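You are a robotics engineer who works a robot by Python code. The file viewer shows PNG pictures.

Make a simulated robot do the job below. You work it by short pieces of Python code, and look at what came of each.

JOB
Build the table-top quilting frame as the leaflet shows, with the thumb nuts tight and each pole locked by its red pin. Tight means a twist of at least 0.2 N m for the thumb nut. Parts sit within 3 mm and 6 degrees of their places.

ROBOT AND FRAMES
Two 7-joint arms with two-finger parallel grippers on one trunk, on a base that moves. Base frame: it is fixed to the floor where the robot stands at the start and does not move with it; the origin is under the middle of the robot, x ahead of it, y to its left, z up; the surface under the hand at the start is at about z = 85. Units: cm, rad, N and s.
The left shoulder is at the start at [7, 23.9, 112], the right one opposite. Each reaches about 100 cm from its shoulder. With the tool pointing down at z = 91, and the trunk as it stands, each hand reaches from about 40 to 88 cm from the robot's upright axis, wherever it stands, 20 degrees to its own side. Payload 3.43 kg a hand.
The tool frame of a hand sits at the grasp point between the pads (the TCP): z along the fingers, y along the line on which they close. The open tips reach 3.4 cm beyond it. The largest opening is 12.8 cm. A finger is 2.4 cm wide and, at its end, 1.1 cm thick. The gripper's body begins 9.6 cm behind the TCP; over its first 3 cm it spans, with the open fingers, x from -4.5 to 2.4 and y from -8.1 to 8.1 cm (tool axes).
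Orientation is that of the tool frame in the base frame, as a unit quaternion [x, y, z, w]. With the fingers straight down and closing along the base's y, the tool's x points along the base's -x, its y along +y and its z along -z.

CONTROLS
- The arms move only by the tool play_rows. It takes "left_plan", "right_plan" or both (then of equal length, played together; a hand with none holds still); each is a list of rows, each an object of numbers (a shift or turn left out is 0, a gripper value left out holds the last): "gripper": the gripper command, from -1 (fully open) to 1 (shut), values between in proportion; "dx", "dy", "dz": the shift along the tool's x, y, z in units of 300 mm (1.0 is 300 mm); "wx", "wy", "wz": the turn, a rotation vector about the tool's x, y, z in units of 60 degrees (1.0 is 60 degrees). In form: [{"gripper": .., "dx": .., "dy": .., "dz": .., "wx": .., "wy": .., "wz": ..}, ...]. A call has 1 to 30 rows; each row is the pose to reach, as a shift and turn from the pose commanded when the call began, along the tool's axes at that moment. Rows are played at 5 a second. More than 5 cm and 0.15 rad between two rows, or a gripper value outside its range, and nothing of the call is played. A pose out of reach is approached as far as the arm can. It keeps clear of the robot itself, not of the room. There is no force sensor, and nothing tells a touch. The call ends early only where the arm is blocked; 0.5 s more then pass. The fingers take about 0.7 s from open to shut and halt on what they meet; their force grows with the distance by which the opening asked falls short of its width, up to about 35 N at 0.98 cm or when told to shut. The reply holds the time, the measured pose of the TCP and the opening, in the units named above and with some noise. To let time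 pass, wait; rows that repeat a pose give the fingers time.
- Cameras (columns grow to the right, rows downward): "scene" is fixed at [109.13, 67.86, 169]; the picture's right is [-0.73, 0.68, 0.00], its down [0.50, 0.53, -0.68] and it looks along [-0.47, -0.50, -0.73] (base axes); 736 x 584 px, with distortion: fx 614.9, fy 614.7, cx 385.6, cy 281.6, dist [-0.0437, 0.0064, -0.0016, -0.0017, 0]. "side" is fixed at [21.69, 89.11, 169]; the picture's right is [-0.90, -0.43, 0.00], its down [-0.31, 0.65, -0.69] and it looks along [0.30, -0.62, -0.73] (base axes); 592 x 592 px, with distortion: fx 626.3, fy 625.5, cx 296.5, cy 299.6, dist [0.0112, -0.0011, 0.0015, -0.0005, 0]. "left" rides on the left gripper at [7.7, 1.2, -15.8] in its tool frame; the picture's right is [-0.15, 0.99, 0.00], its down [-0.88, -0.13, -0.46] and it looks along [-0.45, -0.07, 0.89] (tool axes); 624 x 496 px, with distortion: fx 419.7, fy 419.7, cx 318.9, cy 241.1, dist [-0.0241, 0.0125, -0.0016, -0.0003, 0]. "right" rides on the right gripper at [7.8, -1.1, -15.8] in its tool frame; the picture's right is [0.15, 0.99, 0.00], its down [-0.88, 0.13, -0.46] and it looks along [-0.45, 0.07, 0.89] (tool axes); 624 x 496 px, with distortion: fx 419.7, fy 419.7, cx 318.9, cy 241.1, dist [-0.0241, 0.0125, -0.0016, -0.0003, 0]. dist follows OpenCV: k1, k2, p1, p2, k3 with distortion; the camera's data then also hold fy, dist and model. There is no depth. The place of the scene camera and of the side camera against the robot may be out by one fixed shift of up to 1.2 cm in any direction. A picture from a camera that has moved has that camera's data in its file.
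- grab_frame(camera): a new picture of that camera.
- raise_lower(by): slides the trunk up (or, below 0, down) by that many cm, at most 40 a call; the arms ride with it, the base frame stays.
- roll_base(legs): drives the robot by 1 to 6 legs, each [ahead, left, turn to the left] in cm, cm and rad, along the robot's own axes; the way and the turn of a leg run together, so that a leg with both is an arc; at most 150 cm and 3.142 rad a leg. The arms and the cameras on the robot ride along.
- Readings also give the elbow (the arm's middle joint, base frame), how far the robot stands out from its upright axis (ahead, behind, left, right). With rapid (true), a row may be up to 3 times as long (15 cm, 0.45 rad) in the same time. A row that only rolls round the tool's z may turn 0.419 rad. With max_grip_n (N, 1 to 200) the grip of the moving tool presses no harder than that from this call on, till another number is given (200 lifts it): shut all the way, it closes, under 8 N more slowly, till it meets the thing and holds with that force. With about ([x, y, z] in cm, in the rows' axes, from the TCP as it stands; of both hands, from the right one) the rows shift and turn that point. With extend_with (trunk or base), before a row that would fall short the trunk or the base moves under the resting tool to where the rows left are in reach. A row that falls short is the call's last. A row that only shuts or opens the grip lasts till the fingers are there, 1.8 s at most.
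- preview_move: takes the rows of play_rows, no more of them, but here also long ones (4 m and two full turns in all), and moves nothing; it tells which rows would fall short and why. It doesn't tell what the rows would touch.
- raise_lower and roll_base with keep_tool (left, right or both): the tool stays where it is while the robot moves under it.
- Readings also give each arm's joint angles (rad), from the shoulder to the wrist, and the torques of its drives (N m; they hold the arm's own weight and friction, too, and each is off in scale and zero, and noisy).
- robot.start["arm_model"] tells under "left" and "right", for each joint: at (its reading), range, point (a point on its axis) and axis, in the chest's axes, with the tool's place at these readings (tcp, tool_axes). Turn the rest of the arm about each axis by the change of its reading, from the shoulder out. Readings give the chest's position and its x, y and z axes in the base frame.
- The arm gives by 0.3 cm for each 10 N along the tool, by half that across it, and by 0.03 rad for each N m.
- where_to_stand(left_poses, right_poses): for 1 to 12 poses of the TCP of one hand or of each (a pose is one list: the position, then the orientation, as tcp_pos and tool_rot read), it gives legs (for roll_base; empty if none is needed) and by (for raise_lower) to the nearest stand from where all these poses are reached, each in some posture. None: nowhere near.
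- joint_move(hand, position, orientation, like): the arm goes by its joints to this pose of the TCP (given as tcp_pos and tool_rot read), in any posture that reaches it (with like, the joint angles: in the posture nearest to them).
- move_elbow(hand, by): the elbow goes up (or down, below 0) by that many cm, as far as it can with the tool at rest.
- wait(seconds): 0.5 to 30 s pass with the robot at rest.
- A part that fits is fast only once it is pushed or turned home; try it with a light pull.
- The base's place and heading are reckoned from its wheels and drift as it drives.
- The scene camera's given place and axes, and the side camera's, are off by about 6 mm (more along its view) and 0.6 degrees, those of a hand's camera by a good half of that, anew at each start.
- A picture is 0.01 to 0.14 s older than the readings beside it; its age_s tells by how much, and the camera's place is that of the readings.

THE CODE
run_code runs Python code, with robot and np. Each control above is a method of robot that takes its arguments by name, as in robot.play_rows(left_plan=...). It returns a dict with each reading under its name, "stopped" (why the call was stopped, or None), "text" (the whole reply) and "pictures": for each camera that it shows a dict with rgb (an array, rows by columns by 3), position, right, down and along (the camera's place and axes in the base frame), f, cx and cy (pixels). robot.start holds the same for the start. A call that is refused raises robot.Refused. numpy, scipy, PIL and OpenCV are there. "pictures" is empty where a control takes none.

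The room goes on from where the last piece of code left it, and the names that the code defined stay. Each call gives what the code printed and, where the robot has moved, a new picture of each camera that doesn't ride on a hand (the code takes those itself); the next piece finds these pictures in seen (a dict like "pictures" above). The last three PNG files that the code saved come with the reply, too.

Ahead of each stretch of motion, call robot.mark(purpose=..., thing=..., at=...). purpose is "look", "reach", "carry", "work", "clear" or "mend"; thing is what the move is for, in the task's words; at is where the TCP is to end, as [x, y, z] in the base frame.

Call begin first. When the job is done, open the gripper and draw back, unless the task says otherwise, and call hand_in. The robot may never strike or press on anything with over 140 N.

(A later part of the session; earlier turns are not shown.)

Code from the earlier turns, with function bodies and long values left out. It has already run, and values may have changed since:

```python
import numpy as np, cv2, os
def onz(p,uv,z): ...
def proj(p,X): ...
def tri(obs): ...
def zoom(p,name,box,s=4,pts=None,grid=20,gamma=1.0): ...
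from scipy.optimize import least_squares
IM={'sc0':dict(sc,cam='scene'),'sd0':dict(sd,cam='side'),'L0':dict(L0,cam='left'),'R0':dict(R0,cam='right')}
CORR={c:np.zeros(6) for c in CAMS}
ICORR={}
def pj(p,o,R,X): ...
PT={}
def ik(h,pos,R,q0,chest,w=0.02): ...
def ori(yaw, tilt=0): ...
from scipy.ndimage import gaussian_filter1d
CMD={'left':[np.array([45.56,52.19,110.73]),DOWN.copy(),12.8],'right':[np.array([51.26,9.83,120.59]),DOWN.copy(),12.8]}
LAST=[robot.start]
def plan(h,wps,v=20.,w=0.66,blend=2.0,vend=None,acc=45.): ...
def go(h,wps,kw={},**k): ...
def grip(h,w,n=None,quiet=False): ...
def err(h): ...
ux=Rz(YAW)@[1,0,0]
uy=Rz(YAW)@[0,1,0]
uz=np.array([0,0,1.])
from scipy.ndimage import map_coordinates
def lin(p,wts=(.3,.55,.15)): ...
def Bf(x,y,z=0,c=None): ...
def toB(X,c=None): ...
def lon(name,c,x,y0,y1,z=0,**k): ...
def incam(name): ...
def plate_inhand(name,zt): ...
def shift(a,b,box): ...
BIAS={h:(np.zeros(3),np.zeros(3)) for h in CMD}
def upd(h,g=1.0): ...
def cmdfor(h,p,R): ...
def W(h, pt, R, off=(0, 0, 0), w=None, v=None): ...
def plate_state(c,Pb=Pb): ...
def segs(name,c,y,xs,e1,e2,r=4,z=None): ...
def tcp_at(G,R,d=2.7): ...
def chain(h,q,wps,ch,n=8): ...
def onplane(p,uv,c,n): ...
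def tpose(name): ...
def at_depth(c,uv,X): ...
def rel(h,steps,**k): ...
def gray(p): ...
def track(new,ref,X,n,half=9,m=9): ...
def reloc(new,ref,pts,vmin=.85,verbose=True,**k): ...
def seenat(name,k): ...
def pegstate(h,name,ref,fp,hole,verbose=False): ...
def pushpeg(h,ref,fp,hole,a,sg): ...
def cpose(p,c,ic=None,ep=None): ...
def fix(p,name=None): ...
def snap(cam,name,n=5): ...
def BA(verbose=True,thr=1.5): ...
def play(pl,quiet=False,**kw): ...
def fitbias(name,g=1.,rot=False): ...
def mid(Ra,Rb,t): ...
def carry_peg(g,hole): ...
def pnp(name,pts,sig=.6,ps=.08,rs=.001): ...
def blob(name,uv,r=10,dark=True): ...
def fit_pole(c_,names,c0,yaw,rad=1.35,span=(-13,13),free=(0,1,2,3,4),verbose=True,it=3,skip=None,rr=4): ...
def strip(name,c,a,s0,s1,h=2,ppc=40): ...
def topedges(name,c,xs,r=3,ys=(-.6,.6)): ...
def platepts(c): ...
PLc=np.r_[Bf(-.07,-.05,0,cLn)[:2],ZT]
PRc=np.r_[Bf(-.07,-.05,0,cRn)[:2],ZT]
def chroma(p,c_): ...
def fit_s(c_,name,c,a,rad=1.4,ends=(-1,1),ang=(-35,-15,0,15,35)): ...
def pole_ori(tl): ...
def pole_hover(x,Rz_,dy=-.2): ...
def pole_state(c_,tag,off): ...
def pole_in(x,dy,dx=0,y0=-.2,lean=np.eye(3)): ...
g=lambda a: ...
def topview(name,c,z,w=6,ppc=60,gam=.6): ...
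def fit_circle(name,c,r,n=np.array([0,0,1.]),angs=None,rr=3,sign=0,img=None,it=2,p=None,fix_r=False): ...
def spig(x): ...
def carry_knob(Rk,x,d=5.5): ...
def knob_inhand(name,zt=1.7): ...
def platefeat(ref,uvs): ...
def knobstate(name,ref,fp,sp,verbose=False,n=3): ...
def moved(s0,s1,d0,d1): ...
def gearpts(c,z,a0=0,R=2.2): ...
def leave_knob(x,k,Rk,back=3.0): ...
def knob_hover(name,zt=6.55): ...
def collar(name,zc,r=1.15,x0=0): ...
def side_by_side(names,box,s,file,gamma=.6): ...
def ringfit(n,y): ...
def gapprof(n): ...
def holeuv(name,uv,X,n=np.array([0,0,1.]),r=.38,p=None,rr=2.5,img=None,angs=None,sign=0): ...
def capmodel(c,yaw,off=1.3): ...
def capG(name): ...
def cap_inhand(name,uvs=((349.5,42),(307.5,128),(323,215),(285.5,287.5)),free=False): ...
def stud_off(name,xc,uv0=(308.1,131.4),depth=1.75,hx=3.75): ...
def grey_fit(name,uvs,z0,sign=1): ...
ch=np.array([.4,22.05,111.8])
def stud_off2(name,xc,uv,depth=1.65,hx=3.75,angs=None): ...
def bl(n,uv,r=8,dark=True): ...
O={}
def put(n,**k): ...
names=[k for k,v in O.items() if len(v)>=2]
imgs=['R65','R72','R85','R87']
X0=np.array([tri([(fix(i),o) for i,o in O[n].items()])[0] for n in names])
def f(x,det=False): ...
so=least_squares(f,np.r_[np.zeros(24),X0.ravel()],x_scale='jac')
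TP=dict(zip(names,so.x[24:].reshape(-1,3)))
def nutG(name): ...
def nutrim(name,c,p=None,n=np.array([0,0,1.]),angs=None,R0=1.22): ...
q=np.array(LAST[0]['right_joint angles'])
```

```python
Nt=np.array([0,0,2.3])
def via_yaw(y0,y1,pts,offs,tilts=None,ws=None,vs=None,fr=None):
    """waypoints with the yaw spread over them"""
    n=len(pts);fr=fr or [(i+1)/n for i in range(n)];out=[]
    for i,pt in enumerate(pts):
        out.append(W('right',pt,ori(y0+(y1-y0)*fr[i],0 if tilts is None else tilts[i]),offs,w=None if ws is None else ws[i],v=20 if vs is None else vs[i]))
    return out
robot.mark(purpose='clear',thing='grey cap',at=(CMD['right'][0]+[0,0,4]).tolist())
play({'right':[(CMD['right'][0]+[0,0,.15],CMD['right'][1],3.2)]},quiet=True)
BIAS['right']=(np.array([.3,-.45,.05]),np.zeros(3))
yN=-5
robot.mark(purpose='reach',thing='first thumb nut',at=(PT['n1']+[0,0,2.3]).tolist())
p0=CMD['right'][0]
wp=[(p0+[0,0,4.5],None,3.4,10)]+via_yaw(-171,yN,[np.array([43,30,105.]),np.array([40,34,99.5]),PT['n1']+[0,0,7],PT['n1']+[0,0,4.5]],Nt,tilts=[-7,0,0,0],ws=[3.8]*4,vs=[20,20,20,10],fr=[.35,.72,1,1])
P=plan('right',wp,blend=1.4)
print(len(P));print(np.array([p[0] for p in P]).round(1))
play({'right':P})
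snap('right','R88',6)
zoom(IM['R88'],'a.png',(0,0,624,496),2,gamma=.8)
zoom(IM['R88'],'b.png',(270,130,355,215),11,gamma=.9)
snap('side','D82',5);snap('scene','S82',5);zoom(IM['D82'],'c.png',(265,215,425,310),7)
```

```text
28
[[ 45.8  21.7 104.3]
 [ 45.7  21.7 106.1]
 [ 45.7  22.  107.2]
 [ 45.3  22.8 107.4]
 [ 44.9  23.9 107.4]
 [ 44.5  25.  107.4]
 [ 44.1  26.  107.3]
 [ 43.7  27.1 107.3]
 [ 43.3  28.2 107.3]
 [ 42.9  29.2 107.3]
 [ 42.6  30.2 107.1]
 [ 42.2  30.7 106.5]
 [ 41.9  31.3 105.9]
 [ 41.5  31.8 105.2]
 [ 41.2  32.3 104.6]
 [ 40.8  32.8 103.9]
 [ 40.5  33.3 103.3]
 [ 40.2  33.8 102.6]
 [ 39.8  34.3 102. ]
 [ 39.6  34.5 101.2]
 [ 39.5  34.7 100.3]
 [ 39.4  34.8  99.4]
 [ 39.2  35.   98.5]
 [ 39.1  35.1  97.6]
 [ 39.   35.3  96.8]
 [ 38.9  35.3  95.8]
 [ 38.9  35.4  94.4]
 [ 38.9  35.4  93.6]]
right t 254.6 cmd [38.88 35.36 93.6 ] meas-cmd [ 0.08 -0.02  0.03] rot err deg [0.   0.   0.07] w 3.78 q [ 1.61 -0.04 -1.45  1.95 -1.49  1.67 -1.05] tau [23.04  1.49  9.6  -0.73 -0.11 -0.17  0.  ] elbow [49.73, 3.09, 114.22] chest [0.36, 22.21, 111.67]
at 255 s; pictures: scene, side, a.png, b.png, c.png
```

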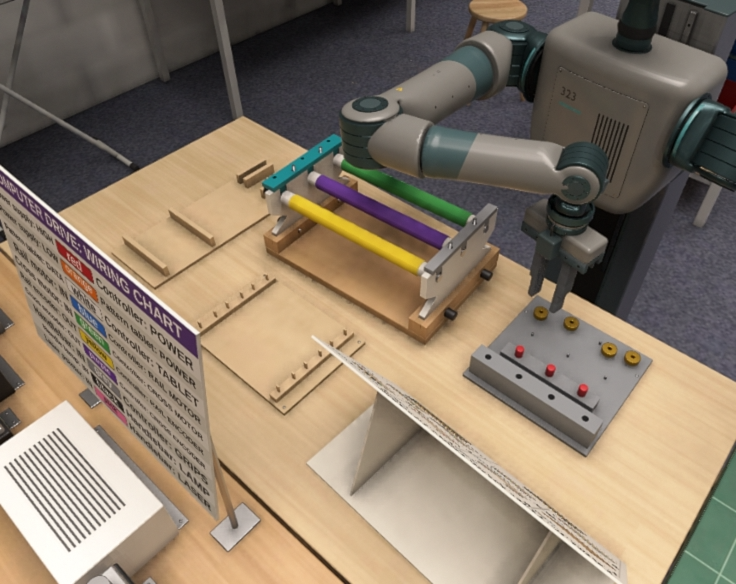

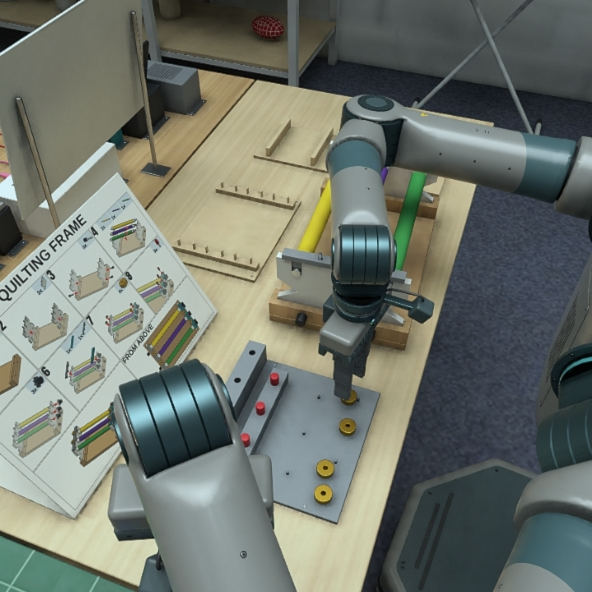

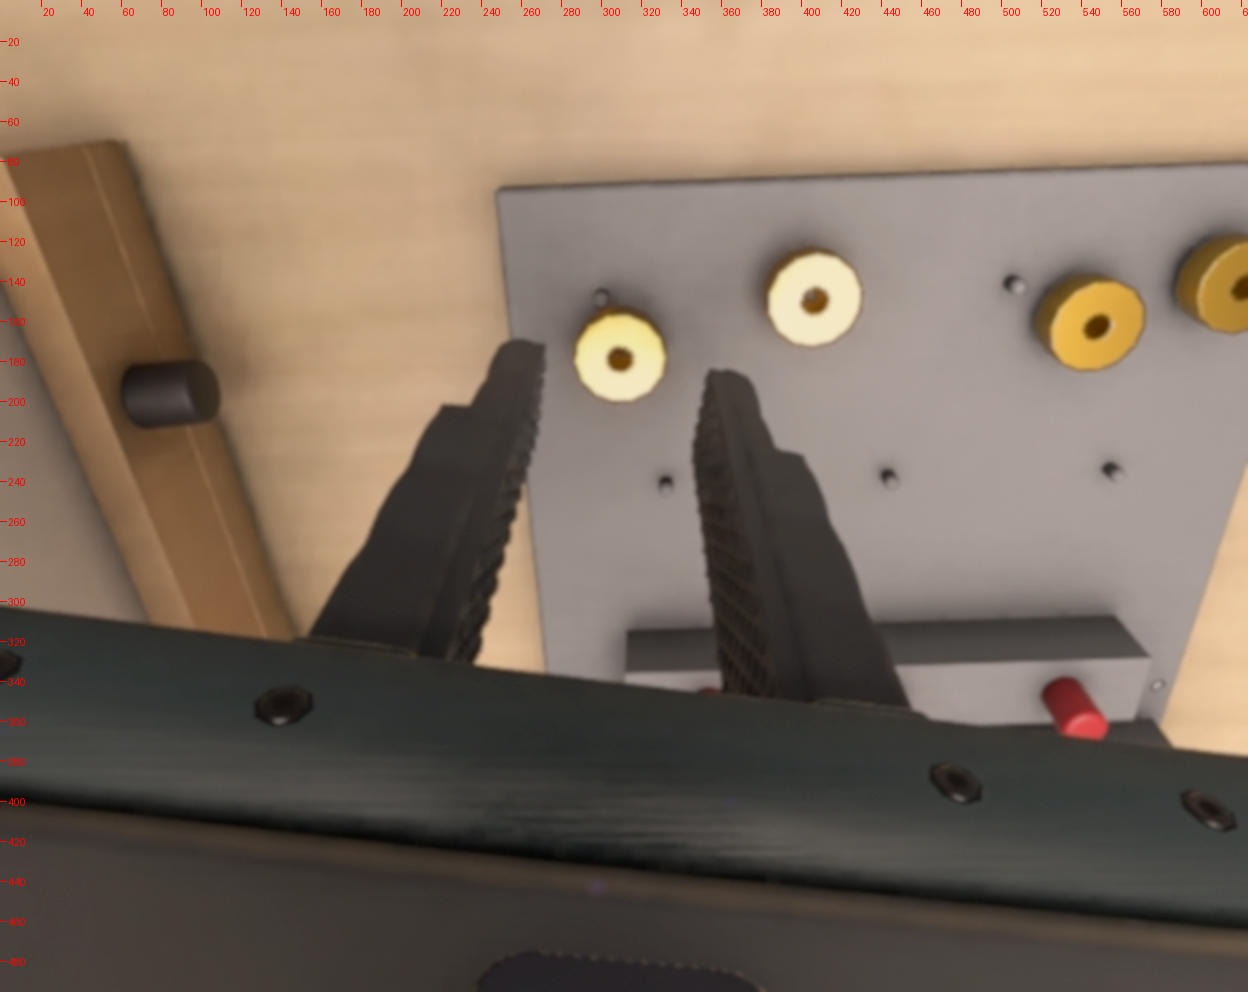

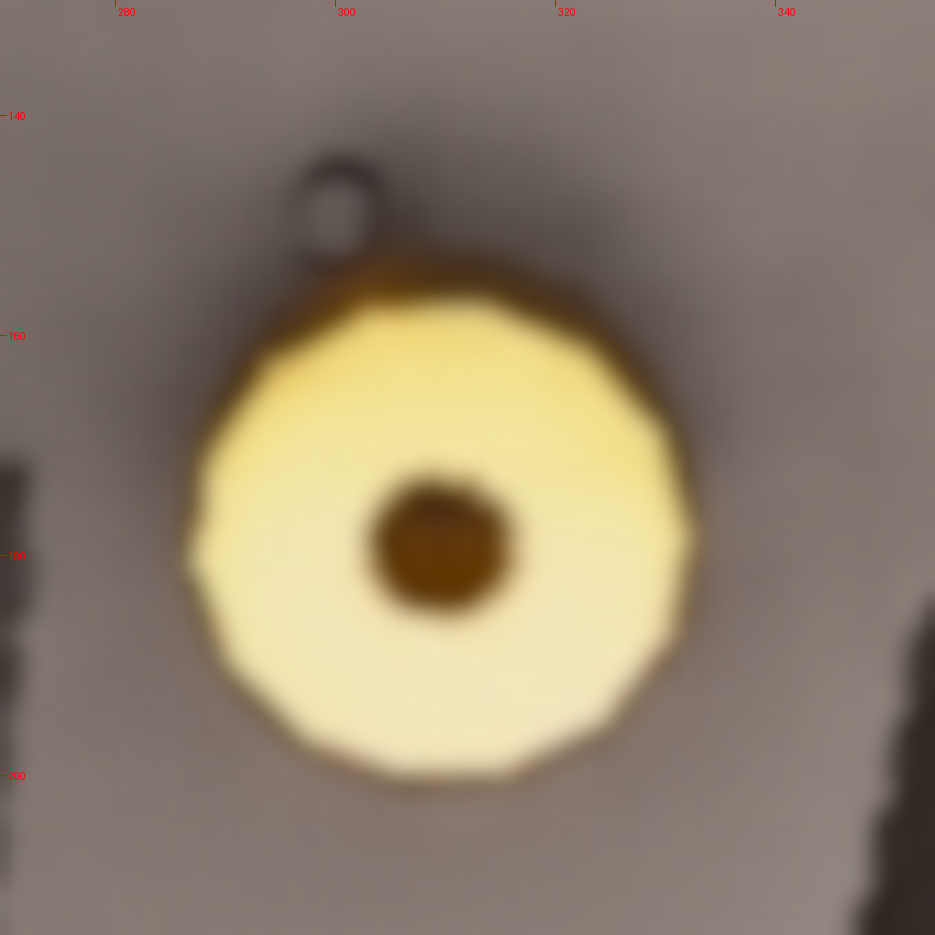

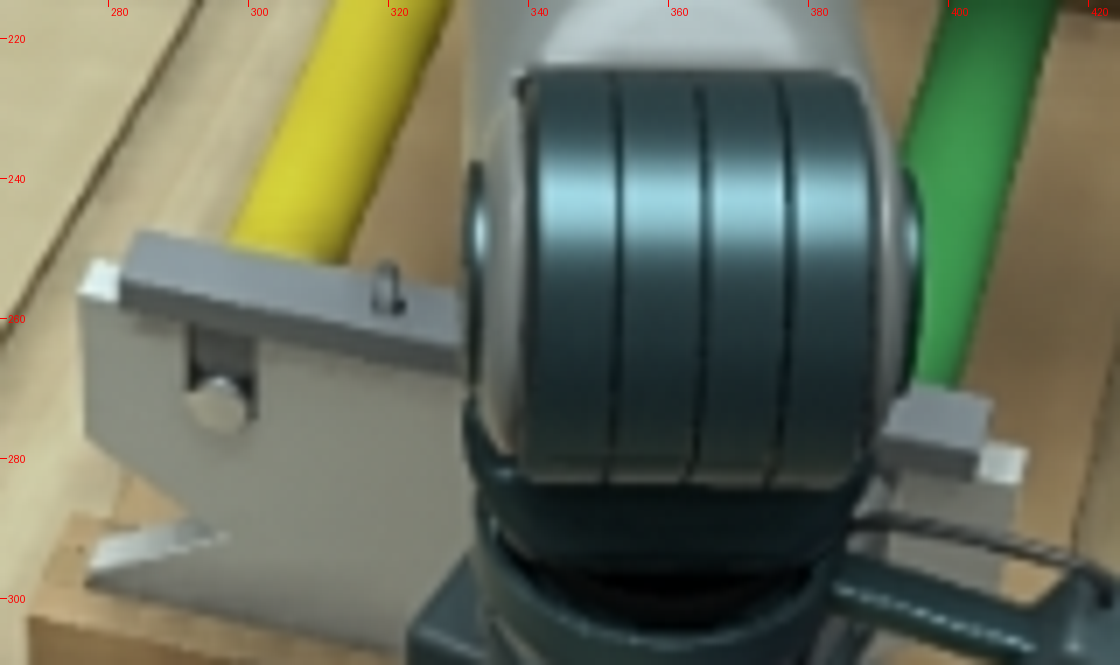

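```python
NS=14
def nutrim(name,c,p=None,angs=None,R0=1.24,G=None,rr=5):
    p=p or fix(name);G=lin(IM[name])**.5 if G is None else G;c=np.array(c,float);angs=np.radians(np.arange(0,360,2.) if angs is None else angs);s=np.arange(-rr,rr+.01,.1);per=2*np.pi/NS
    for it in range(2):
        D=np.c_[np.cos(angs),np.sin(angs),0*angs];uv=proj(p,c+R0*D);nn=proj(p,c+(R0+.01)*D)-uv;nn/=np.linalg.norm(nn,axis=1)[:,None];E=[]
        for q,m in zip(uv,nn):
            g=-gaussian_filter1d(map_coordinates(G,[q[1]+s*m[1],q[0]+s*m[0]],order=3,mode='nearest'),4,order=1);E.append(q+s[10+np.argmax(g[10:-10])]*m)
        X=onplane(p,np.array(E),c,np.array([0,0,1.]))[:,:2]
        def f(z):
            d=X-z[:2];a=np.arctan2(d[:,1],d[:,0])-z[3];a=(a+per/2)%per-per/2;return np.linalg.norm(d,axis=1)*np.cos(a)-z[2]
        so=min((least_squares(f,np.r_[c[:2],R0,a0],loss='soft_l1',f_scale=.01) for a0 in (0,per/3,2*per/3)),key=lambda s:s.cost);c[:2]=so.x[:2]
    pd=360/NS
    return c,round(so.x[2],3),round((np.degrees(so.x[3])+pd/2)%pd-pd/2,1),round(float(np.median(np.abs(so.fun))),4)
pnp('R88',[(PT['n1'],bl('R88',(309.5,179.3),11)),(PT['n2'],bl('R88',(407,149.5),12)),(PT['n3'],bl('R88',(548.5,163),11))],sig=.4,ps=.2,rs=.002)
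t=tpose('R88');c=t[1].T@(PT['n1']-t[0]);print('nut in tool',c,'fit-cmd',t[0]-CMD['right'][0])
print(nutrim('R88',c,p=incam('R88')))
for n,k in [('R88','n1'),('R88','n2'),('R88','n3'),('R65','n3'),('R72','n3'),('R72','n4'),('R87','n1'),('R87','n2')]:print(n,k,nutrim(n,PT[k]))
```

```text
pnp R88 [ 0.08 -0.05  0.06] [ 0.01  0.02 -0.03] [[0.1, 0.0], [-0.1, 0.1], [0.0, -0.1]]
nut in tool [-0.05 -0.06  6.66] fit-cmd [ 0.25 -0.38 -0.09]
(array([-0.04, -0.06,  6.66]), np.float64(1.22), np.float64(-11.5), 0.0033)
R88 n1 (array([39.18, 34.91, 86.85]), np.float64(1.22), np.float64(6.8), 0.0036)
R88 n2 (array([37.2 , 40.04, 86.85]), np.float64(1.218), np.float64(-6.8), 0.0052)
R88 n3 (array([37.38, 47.9 , 86.85]), np.float64(1.217), np.float64(5.9), 0.0086)
R65 n3 (array([37.4 , 47.93, 86.85]), np.float64(1.22), np.float64(6.4), 0.0042)
R72 n3 (array([37.41, 47.96, 86.85]), np.float64(1.223), np.float64(6.4), 0.0096)
R72 n4 (array([36.07, 51.63, 86.85]), np.float64(1.22), np.float64(-6.8), 0.0075)
R87 n1 (array([39.2 , 34.88, 86.85]), np.float64(1.218), np.float64(6.7), 0.0071)
R87 n2 (array([37.25, 40.01, 86.85]), np.float64(1.205), np.float64(-7.2), 0.0106)
at 255 s; pictures: none, as the robot has not moved
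```

```python
WG=1.85
p0,R0,_=CMD['right'];d=R0@np.array([-.04,-.06,4.36]);R1=ori(-6.1)
go('right',[(p0+d*.55,R1,3.6,8),(p0+d,R1,3.4,5)],blend=.5,kw=dict(quiet=True))
grip('right',WG)
def nut_inhand(name,z=2.3):
    p=incam(name);A=np.r_[np.arange(-58,59,2.),np.arange(122,239,2.)]
    c,r,ph,e=nutrim(name,(0,0,z),p=p,angs=A)
    h,rh,eh=fit_circle(name,c,.33,p=p,sign=1,rr=2.5,it=3)
    k=1.22/r;o=p['position'];c2=o+(c-o)*k;h2=o+(h-o)*k
    print(name,'rim centre',c,'apothem',r,'phase',ph,'err',e,'| hole',h,rh,'| scaled',c2,h2);return c2
snap('right','R89',6);nc=nut_inhand('R89')
zoom(IM['R89'],'b.png',(255,150,365,250),9,gamma=.9)
```

```text
right t 256.3 cmd [38.91 35.3  89.24] meas-cmd [ 0.1  -0.24 -0.09] rot err deg [-0.22  0.13  0.37] w 2.44 q [ 1.55 -0.03 -1.52  1.96 -1.57  1.63 -1.04] tau [23.69 -0.06 10.02 -0.66  0.04 -0.13 -0.08] elbow [49.9, 3.09, 111.0] chest [0.36, 22.21, 111.67]
R89 rim centre [0.01 0.02 2.3 ] apothem 1.221 phase -12.2 err 0.005 | hole [0.   0.02 2.3 ] 0.369 | scaled [0.01 0.02 2.29] [0.01 0.02 2.29]
at 256 s; pictures: scene, side, b.png
```

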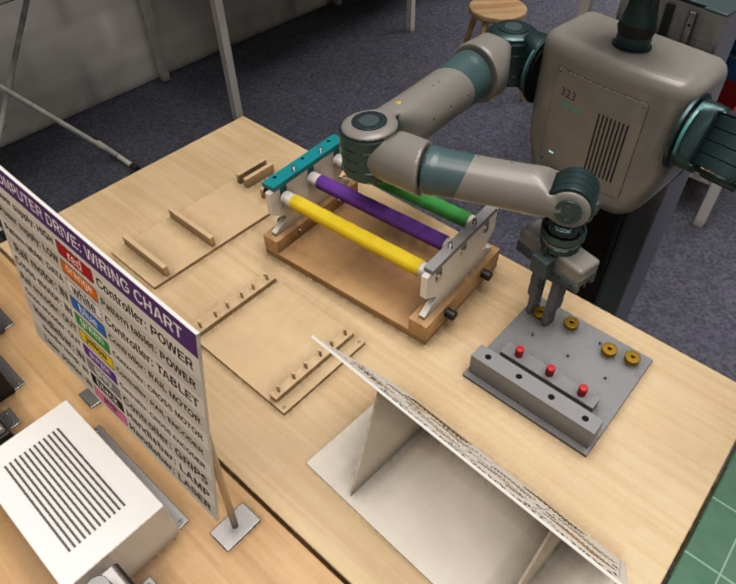

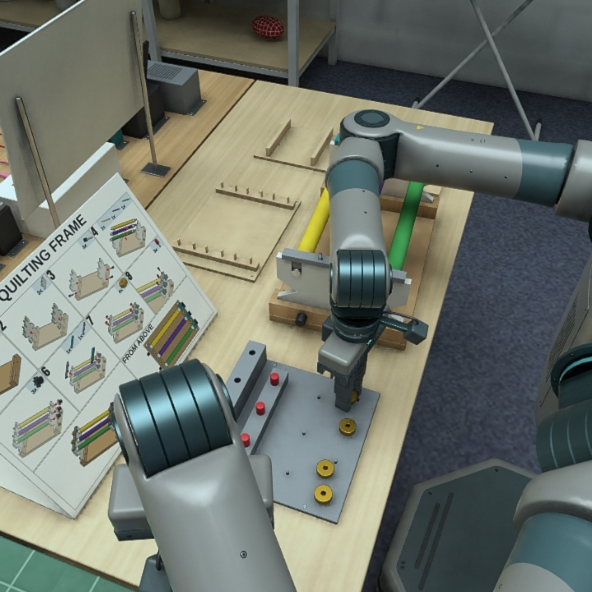

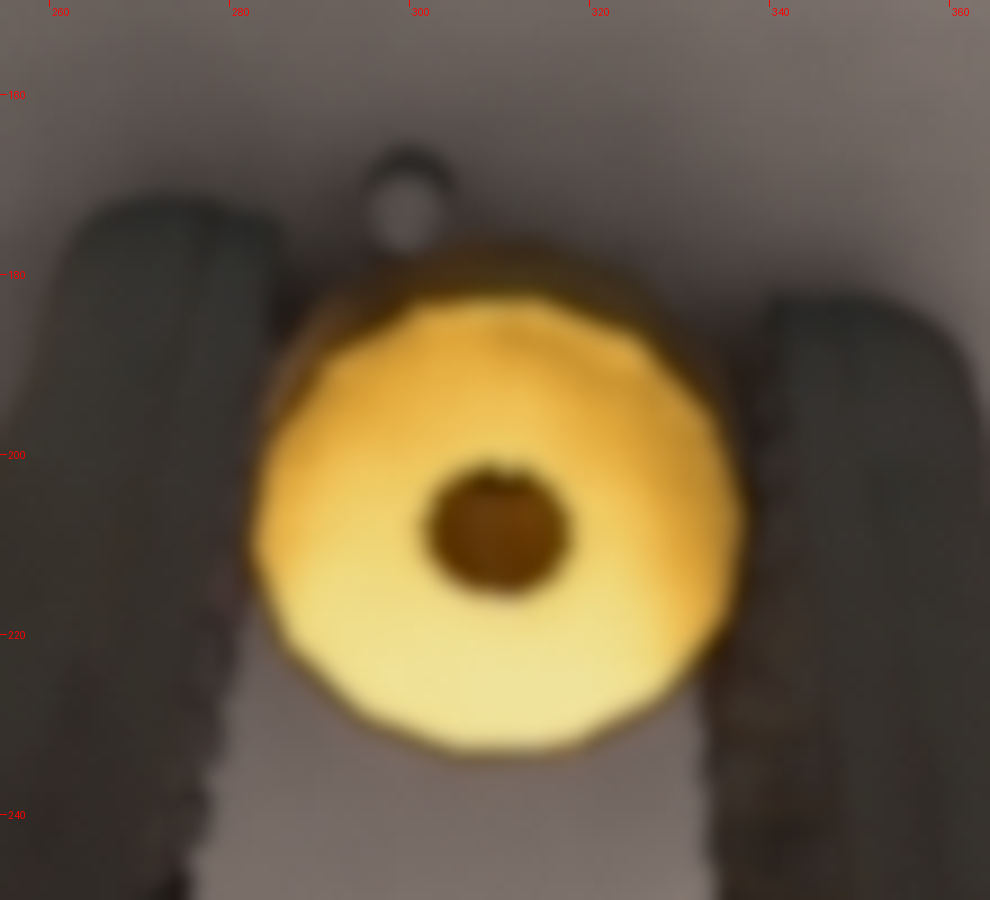

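```python
Nb=np.array([.01,.02,3.8])
ST={'Lfar':Bf(3.75,0,2.15,PLc),'Lnear':Bf(-3.75,0,2.15,PLc),'Rfar':Bf(3.75,0,2.15,PRc),'Rnear':Bf(-3.75,0,2.15,PRc)}
BIAS['right']=(np.array([.4,-.45,-.05]),np.zeros(3))
s=ST['Lfar'];y0=68
p0=CMD['right'][0]
wp=[(p0+[0,0,2.5],None,WG,7)]+via_yaw(-6.1,y0,[np.array([40,34,103.]),s+[-2.5,3,5.5],s+[0,0,5.5],s+[0,0,4.0]],Nb,vs=[20,20,20,8],fr=[.45,.9,1,1])
P=plan('right',wp,blend=1.4)
print(len(P));print(np.array([p[0] for p in P]).round(1))
robot.mark(purpose='carry',thing='first thumb nut',at=(s+[0,0,3.8]).tolist())
play({'right':P})
snap('right','R90',6);nut_inhand('R90')
zoom(IM['R90'],'a.png',(0,0,624,496),2,gamma=.8,pts=proj(fix('R90'),np.array([ST['Lfar'],ST['Lnear']])))
zoom(IM['R90'],'b.png',(255,130,365,250),8,gamma=.9)
snap('side','D83',5);snap('scene','S83',5);zoom(IM['D83'],'c.png',(265,185,425,310),7)
```

```text
15
[[ 38.9  35.3  90.4]
 [ 38.9  35.3  91.6]
 [ 39.   35.2  93.5]
 [ 39.1  35.   96.5]
 [ 39.3  34.8  99.7]
 [ 39.4  34.7 102.9]
 [ 39.7  34.4 106. ]
 [ 41.   32.9 107.6]
 [ 42.6  31.  108.5]
 [ 44.3  29.  109.5]
 [ 46.1  27.1 110.4]
 [ 47.8  25.  111.2]
 [ 49.3  23.2 111.1]
 [ 49.9  22.5 110.4]
 [ 50.1  22.3 109.8]]
right t 259.9 cmd [ 50.11  22.26 109.8 ] meas-cmd [ 0.29 -0.29  0.01] rot err deg [-0.1   0.35 -0.17] w 2.44 q [ 1.86  0.28 -1.32  1.78 -1.23  1.82 -2.74] tau [25.78  0.86  9.04 -3.17  0.07 -0.13  0.  ] elbow [47.54, -10.46, 124.34] chest [0.38, 22.23, 111.65]
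R90 rim centre [0.   0.02 2.3 ] apothem 1.209 phase -12.8 err 0.0066 | hole [0.01 0.02 2.3 ] 0.375 | scaled [-0.07  0.03  2.46] [-0.05  0.02  2.46]
at 260 s; pictures: scene, side, a.png, b.png, c.png
```

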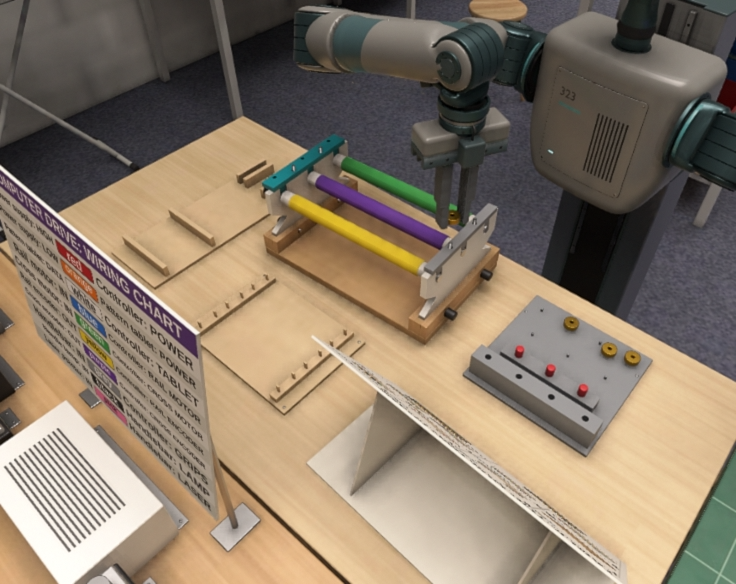

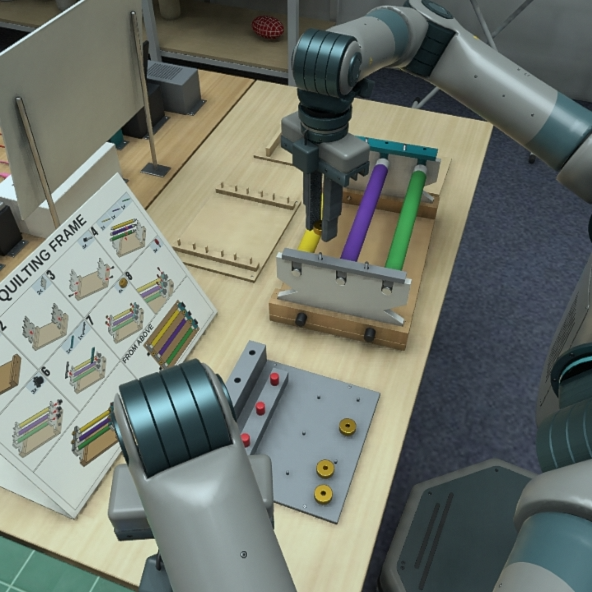

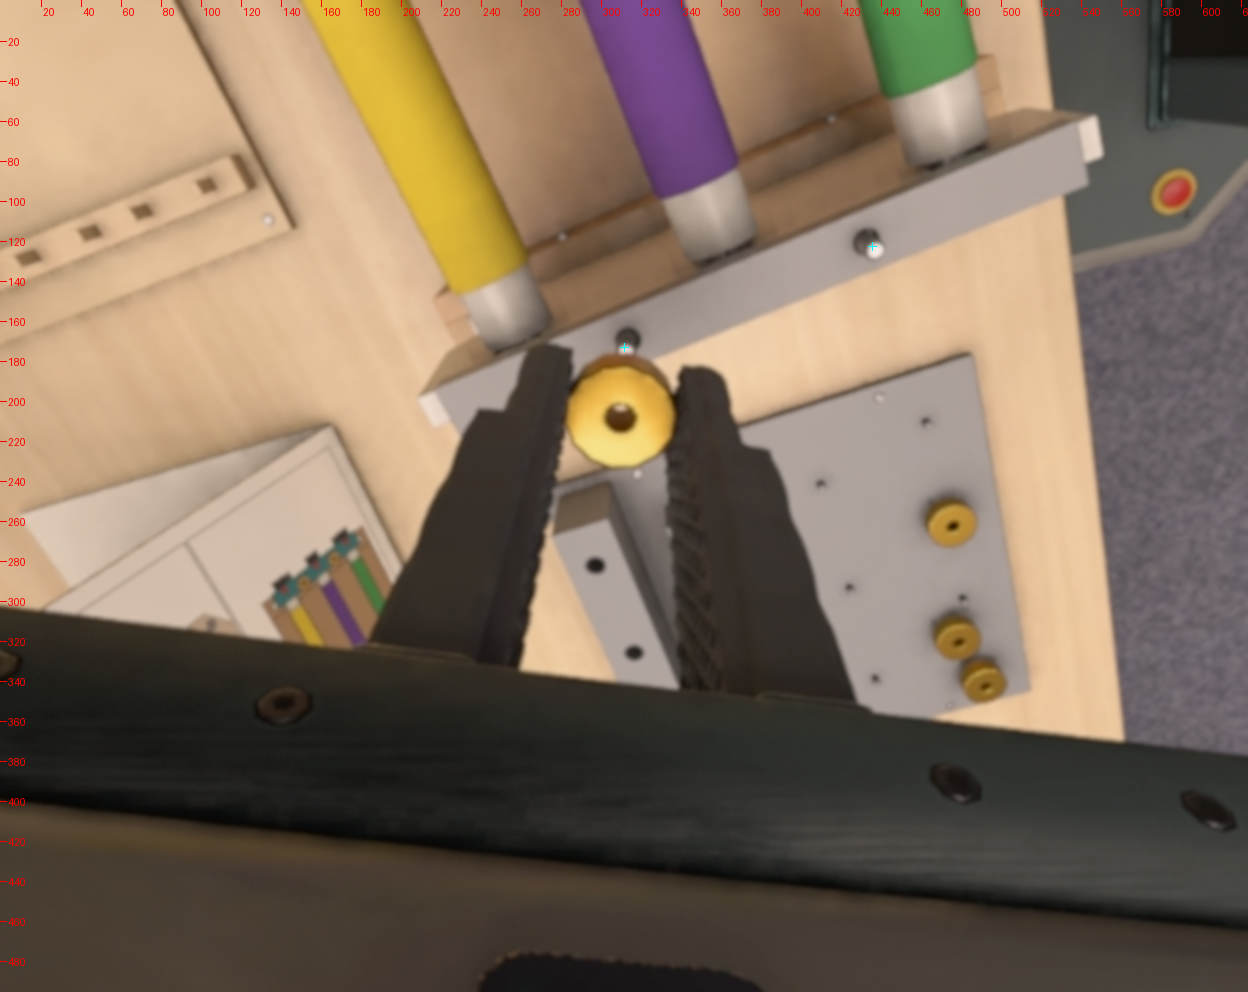

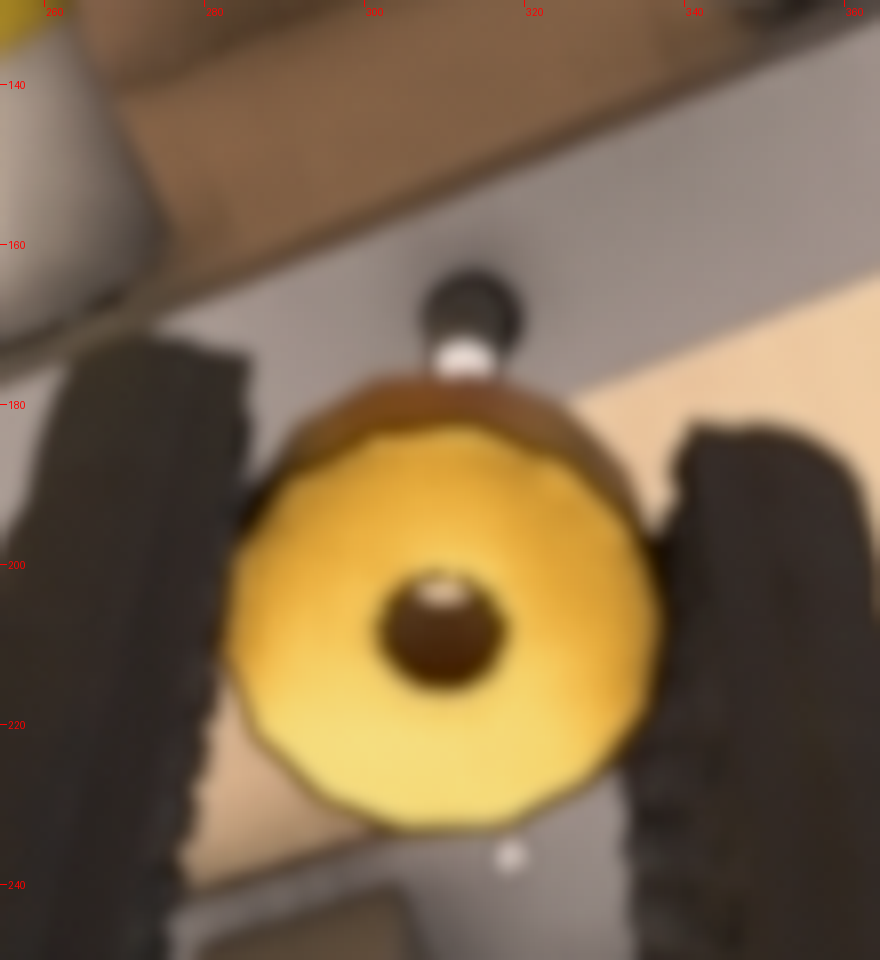

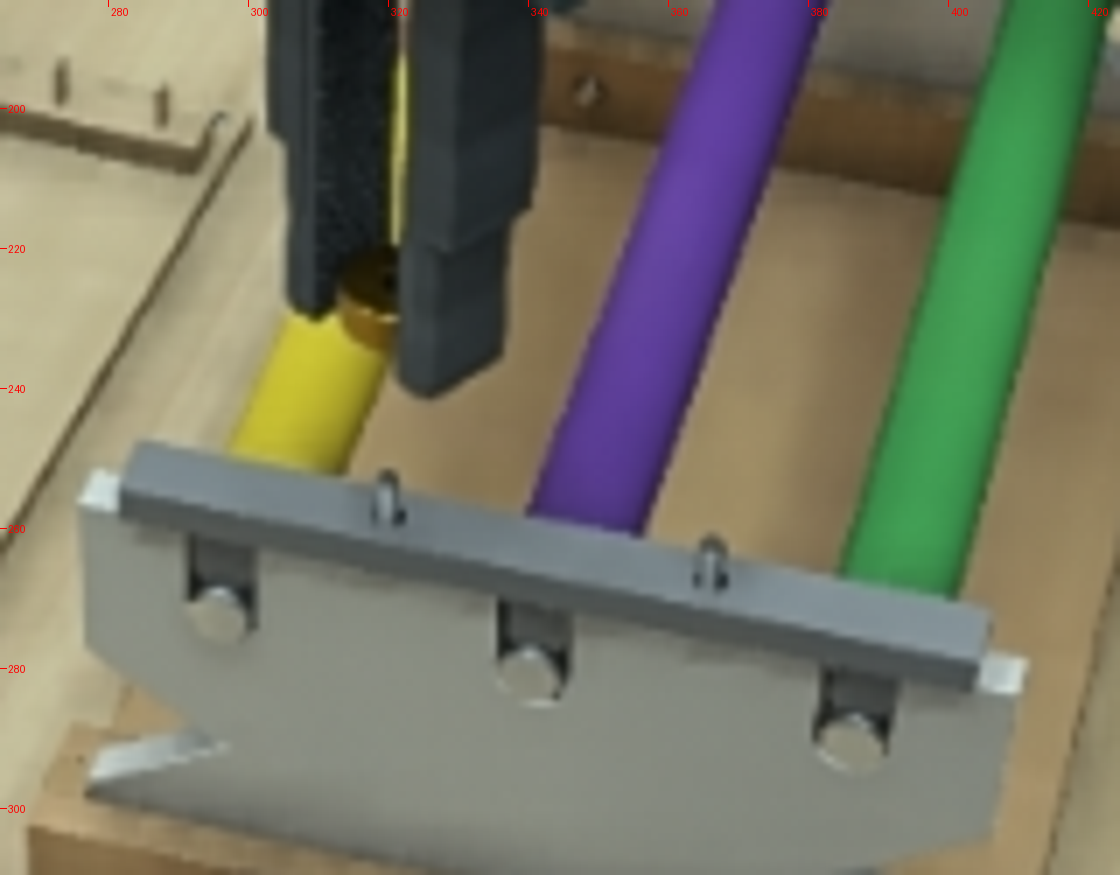

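```python
def studtop(name,uv,z,angs=None,r=.21):
    p=incam(name);c=onplane(p,np.array([uv],float),np.array([0,0,z]),np.array([0,0,1.]))[0]
    c,r_,e=fit_circle(name,c,r,p=p,sign=-1,rr=2,it=3,angs=angs,fix_r=angs is not None);return proj(p,c[None])[0],r_,e
def two_studs(name,u1,u2):
    p=incam(name);t=tpose(name);dn=t[1].T@np.array([0,0,-1.])
    f=lambda z:np.linalg.norm(np.subtract(*onplane(p,np.array([u1,u2]),np.array([0,0,z]),dn)))-7.5
    from scipy.optimize import brentq
    z=brentq(f,0,20);X=onplane(p,np.array([u1,u2]),np.array([0,0,z]),dn);return X,dn
u2,r,e=studtop('R90',(436.7,123.7),7.8);print(u2,r,e)
u1,r,e=studtop('R90',(312.5,175.3),7.8,angs=np.arange(-90,91,10),r=r);print(u1,r,e)
X,dn=two_studs('R90',u1,u2);print(X,dn)
t=tpose('R90');print('by arm height',t[1].T@(ST['Lfar']-t[0]))
Xw=t[0]+X@t[1].T;print('dir',np.degrees(np.arctan2(*(Xw[0]-Xw[1])[1::-1])))
print('world offset nut->stud',toB(t[1]@(X[0]-Nb),np.zeros(3)))
print(shift('R89','R90',(298,195,322,220)))
```

```text
[437.15 124.78] 0.203 0.001
[312.6 175.5] 0.203 0.005
[[-0.19  0.11  7.82]
 [ 3.72  6.51  7.85]] [-0. -0.  1.]
by arm height [-0.12  0.06  8.02]
dir 9.37655087290869
world offset nut->stud [ 0.02  0.21 -4.03]
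(array([-0.12,  0.5 ]), 0.961)
at 260 s; pictures: none, as the robot has not moved
```

```python
rel('right',[(.01,.22,-2.0,6),(.01,.22,-3.72,4)])
def via_other(name,uv,z,sgn,prev_dir):
    u2,r,e=studtop(name,uv,z);p=incam(name);t=tpose(name);dn=t[1].T@np.array([0,0,-1.])
    X2=onplane(p,u2[None],np.array([0,0,z]),dn)[0];return X2+prev_dir,u2,r
dv=X[0]-X[1]
snap('right','R91',6)
p=incam('R91');print(proj(p,(X[1]+t[1].T@(-(.01*ux+.22*uy)+[0,0,3.72]))[None]))
uv=proj(p,(X[1]+t[1].T@(-(.01*ux+.22*uy)+[0,0,3.72]))[None])[0]
for z in (4.0,4.1,4.2,4.3):print(z,via_other('R91',uv,z,1,dv))
zoom(IM['R91'],'a.png',(0,0,624,496),2,gamma=.8,pts=uv)
snap('side','D84',6);snap('scene','S84',6);zoom(IM['D84'],'c.png',(295,215,355,275),16,grid=10);zoom(IM['S84'],'b.png',(420,200,480,260),16,grid=10)
```

```text
right t 261.4 cmd [ 50.09  22.48 106.08] meas-cmd [ 0.19 -0.19 -0.21] rot err deg [-0.06  0.09  0.24] w 2.44 q [ 1.8   0.29 -1.35  1.83 -1.28  1.78 -2.73] tau [25.49  1.84  9.33 -2.75 -0.08 -0.14 -0.09] elbow [47.94, -11.02, 121.88] chest [0.38, 22.22, 111.65]
[[456.17 136.24]]
4.0 (array([-0.09,  0.05,  3.98]), array([456.98, 139.3 ]), np.float64(0.201))
4.1 (array([-0.11,  0.08,  4.08]), array([456.97, 139.3 ]), np.float64(0.202))
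4.2 (array([-0.13,  0.12,  4.18]), array([456.98, 139.3 ]), np.float64(0.203))
4.3 (array([-0.15,  0.15,  4.28]), array([456.98, 139.3 ]), np.float64(0.204))
at 261 s; pictures: scene, side, a.png, c.png, b.png
```

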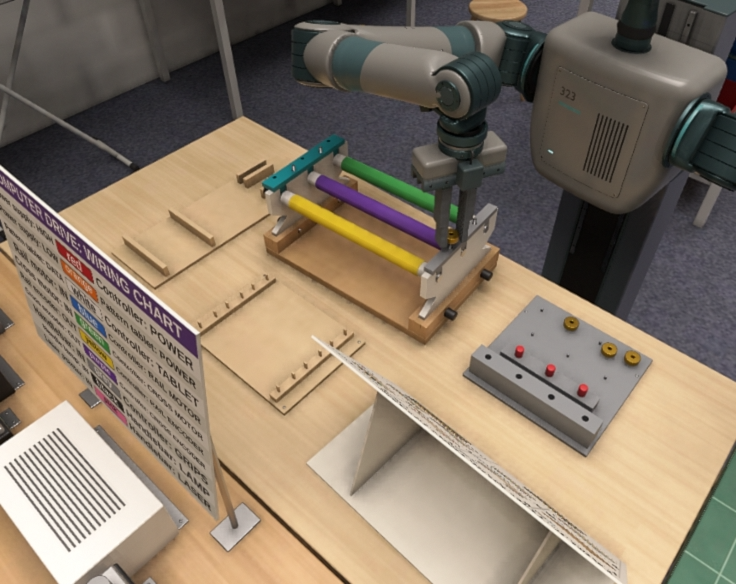

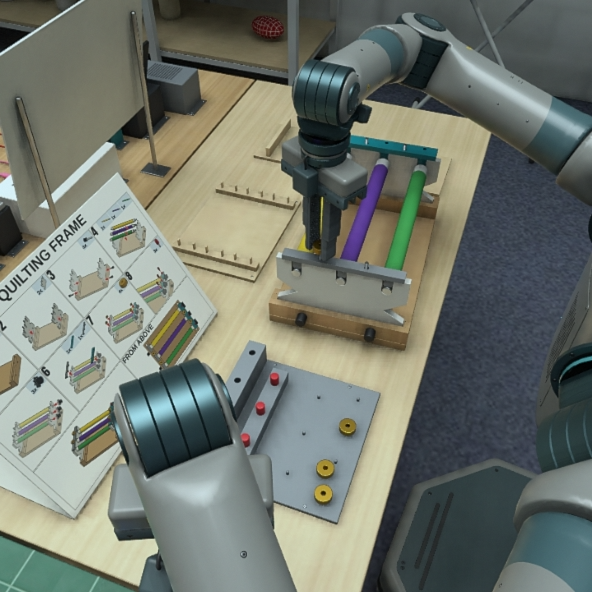

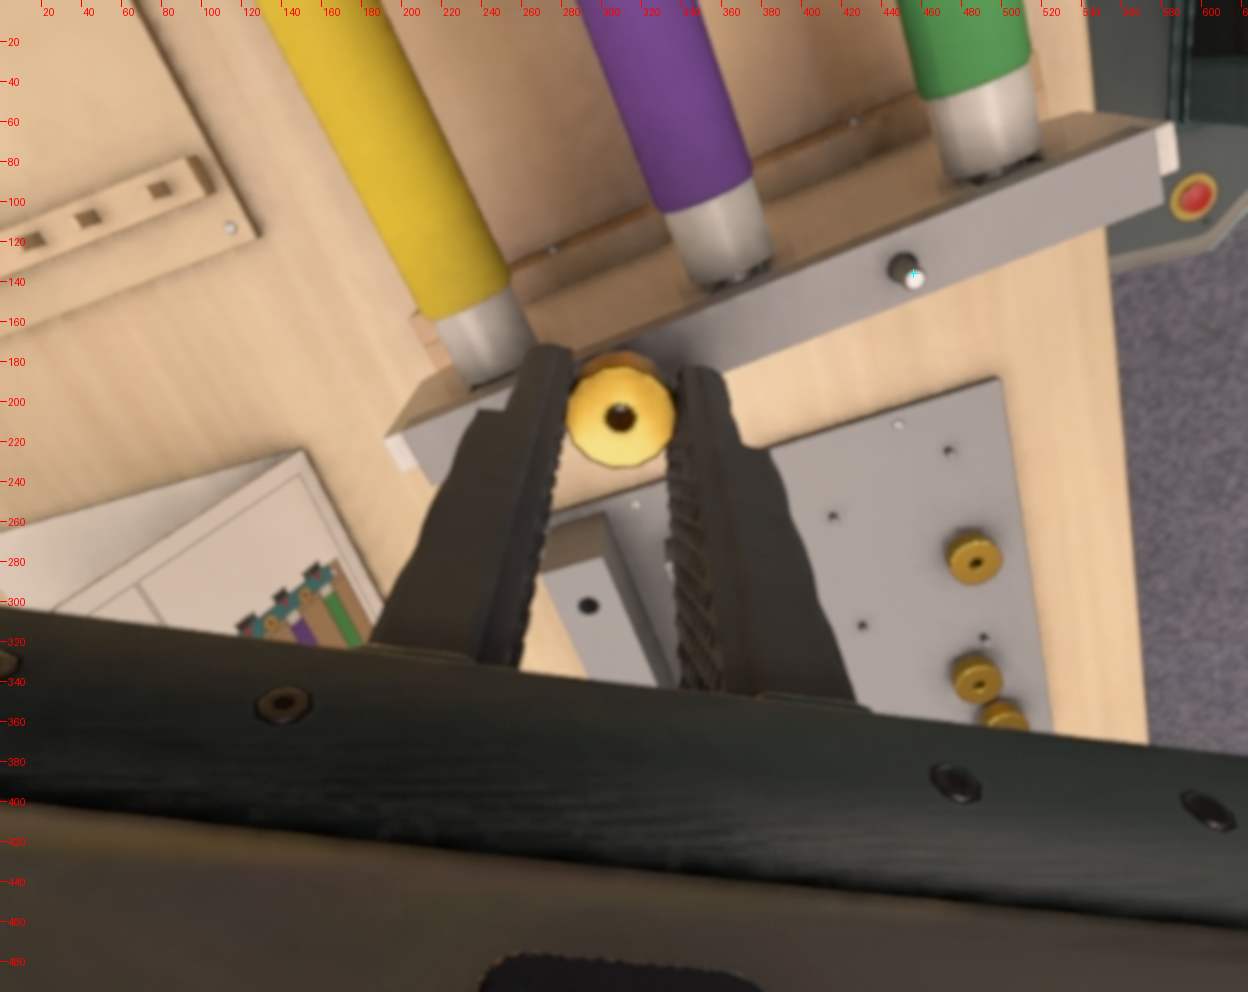

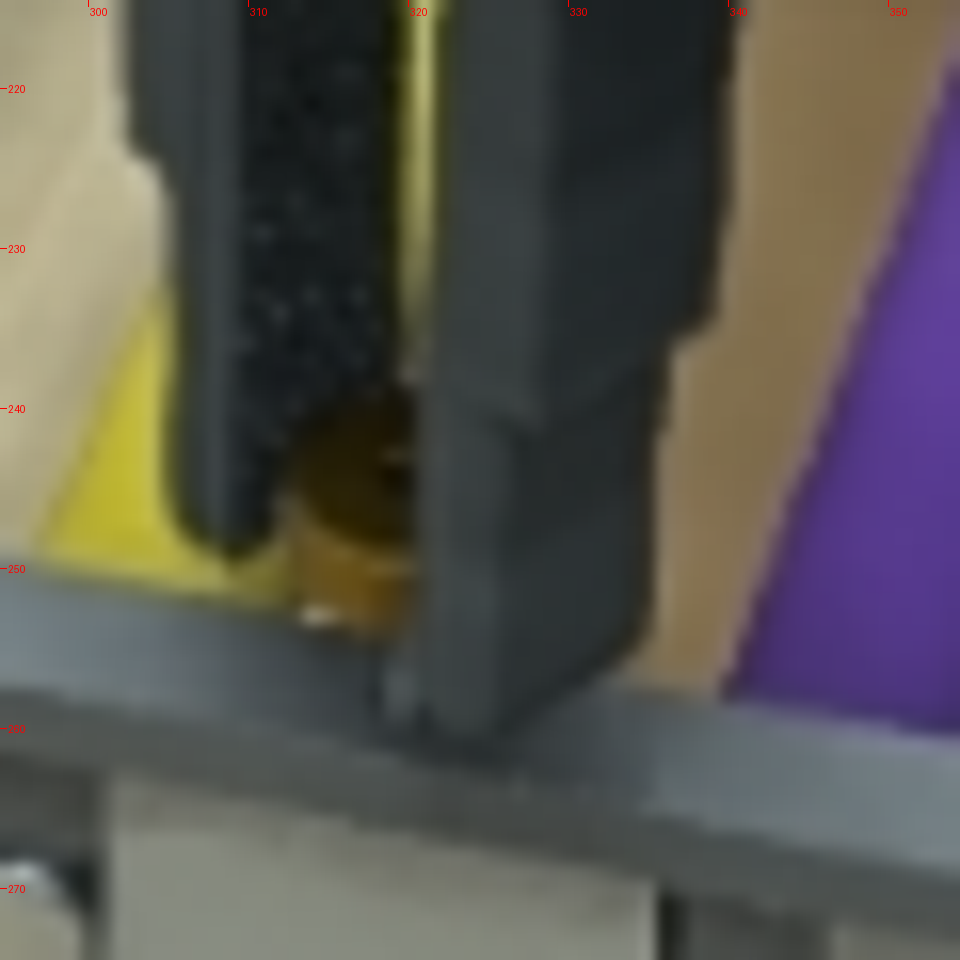

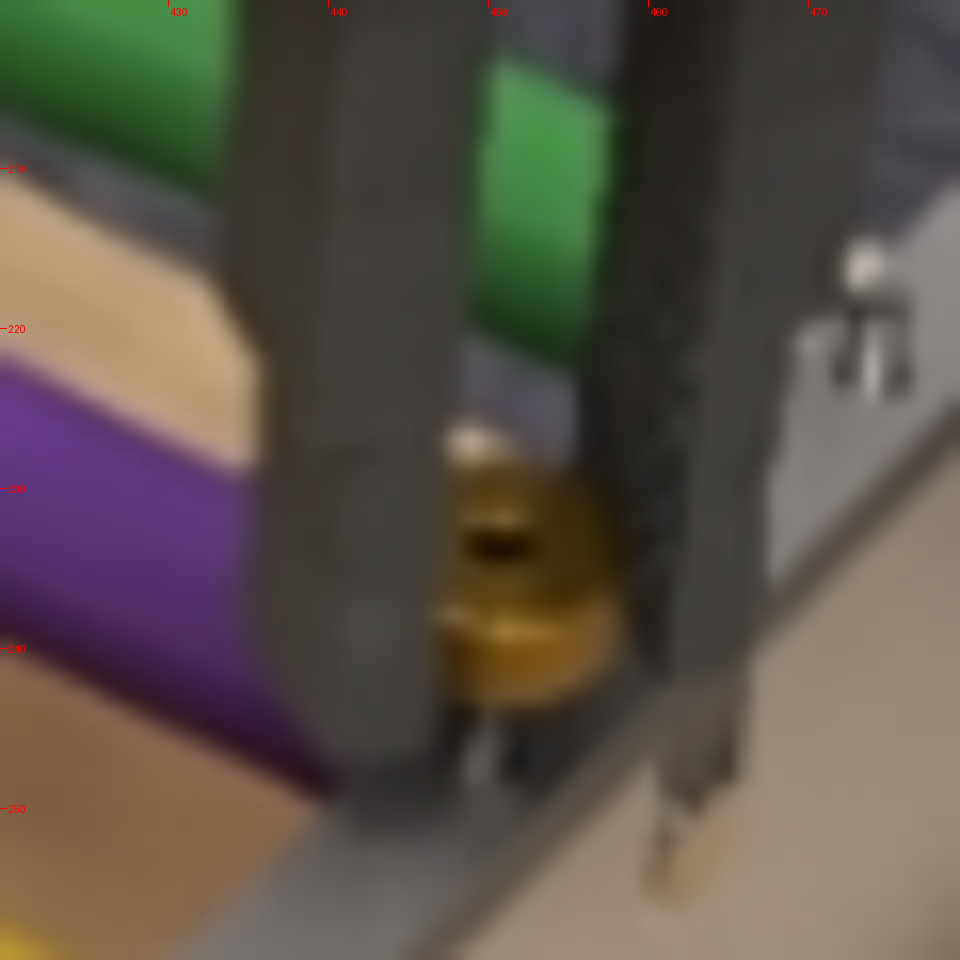

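```python
def mkfeat(ref,S,lst):
    p=fix(ref);return [(onz(p,np.array([uv],float),S[2]+dz)[0],uz) for uv,dz in lst]
def stud_in_tool(name,ref,feat,S,verbose=True):
    reloc(name,ref,feat,verbose=verbose,vmin=.85);t=tpose(name);c=t[1].T@(S-t[0])
    print(name,'stud in tool',c,'world offset nut->stud',toB(t[1]@(c-Nb),np.zeros(3)),'fit-cmd',t[0]-IM[name]['cmd'][0],'tilt',np.degrees(t[1][:2,2]));return c
t=tpose('R90');S1=t[0]+t[1]@X[0];print(S1,ST['Lfar'])
f1=mkfeat('R90',S1,[((437,124),0),((433,120),-1.15),((540,62),-1.15),((543,91),-1.15),((211,198),-2.15),((220,211),-2.15),((331,98),-3.9),((369,81),-3.9),((445,48),-3.9),((486,33),-3.9),((227,146),-3.9),((262,131),-3.9)])
c=stud_in_tool('R91','R90',f1,S1)
```

```text
[ 50.47  21.9  102.14] [ 50.49  21.81 101.95]
reloc R91 11 pts; corr [-0.07 -0.08 -0.12] [ 0.04  0.09 -0.02] res [[-0.7, -0.0], [-1.5, -0.6], [0.2, 0.2], [0.5, 0.1], [0.0, 0.0], [0.2, -0.5], [-1.0, 0.1], [-0.7, 0.6], [-0.1, -0.1], [1.3, -1.5], [0.8, 1.2]]
R91 stud in tool [-0.07 -0.    4.02] world offset nut->stud [ 0.06  0.06 -0.22] fit-cmd [ 0.37 -0.66  0.08] tilt [-0.17  0.1 ]
at 261 s; pictures: none, as the robot has not moved
```

```python
robot.mark(purpose='work',thing='first thumb nut',at=(CMD['right'][0]+[0,0,-1.4]).tolist())
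rel('right',[(.06,.07,-.15,1.5),(.06,.07,-.62,1.2)])
snap('right','R92',6);f1=f1[:6]+f1[6:9]
c=stud_in_tool('R92','R91',f1,S1);nut_inhand('R92')
snap('side','D85',6);snap('scene','S85',6)
print('scene nut',shift('S84','S85',(447,228,458,243)),'finger',shift('S84','S85',(432,195,450,250)),'side finger',shift('D84','D85',(319,225,340,260)),'cap',shift('D84','D85',(350,255,412,290)))
zoom(IM['S85'],'b.png',(420,200,480,260),16,grid=10);zoom(IM['R92'],'a.png',(255,150,365,250),9,gamma=.7)
```

```text
right t 262.4 cmd [ 50.13  22.56 105.46] meas-cmd [ 0.33 -0.24 -0.07] rot err deg [-0.16  0.03  0.24] w 2.44 q [ 1.79  0.29 -1.36  1.84 -1.29  1.77 -2.72] tau [25.67  0.23  9.26 -2.9  -0.21 -0.22 -0.07] elbow [48.02, -10.5, 121.44] chest [0.37, 22.21, 111.65]
reloc R92 8 pts; corr [-0.05 -0.03 -0.12] [0.01 0.02 0.08] res [[-0.2, -0.1], [-0.3, -0.1], [0.5, -0.1], [0.0, -0.1], [-0.1, -0.2], [-0.1, 0.2], [0.1, 0.2], [0.2, 0.4]]
R92 stud in tool [ 0.05 -0.    3.41] world offset nut->stud [ 0.   -0.04  0.39] fit-cmd [ 0.36 -0.62  0.09] tilt [-0.12 -0.  ]
R92 rim centre [0.01 0.03 2.3 ] apothem 1.206 phase -12.4 err 0.0067 | hole [-0.    0.02  2.3 ] 0.361 | scaled [-0.07  0.04  2.51] [-0.09  0.03  2.51]
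scene nut (array([0.5, 3.5]), 0.861) finger (array([-0.38,  0.25]), 0.879) side finger (array([-0.75,  3.25]), 0.963) cap (array([0.  , 0.12]), 0.994)
at 262 s; pictures: scene, side, b.png, a.png
```

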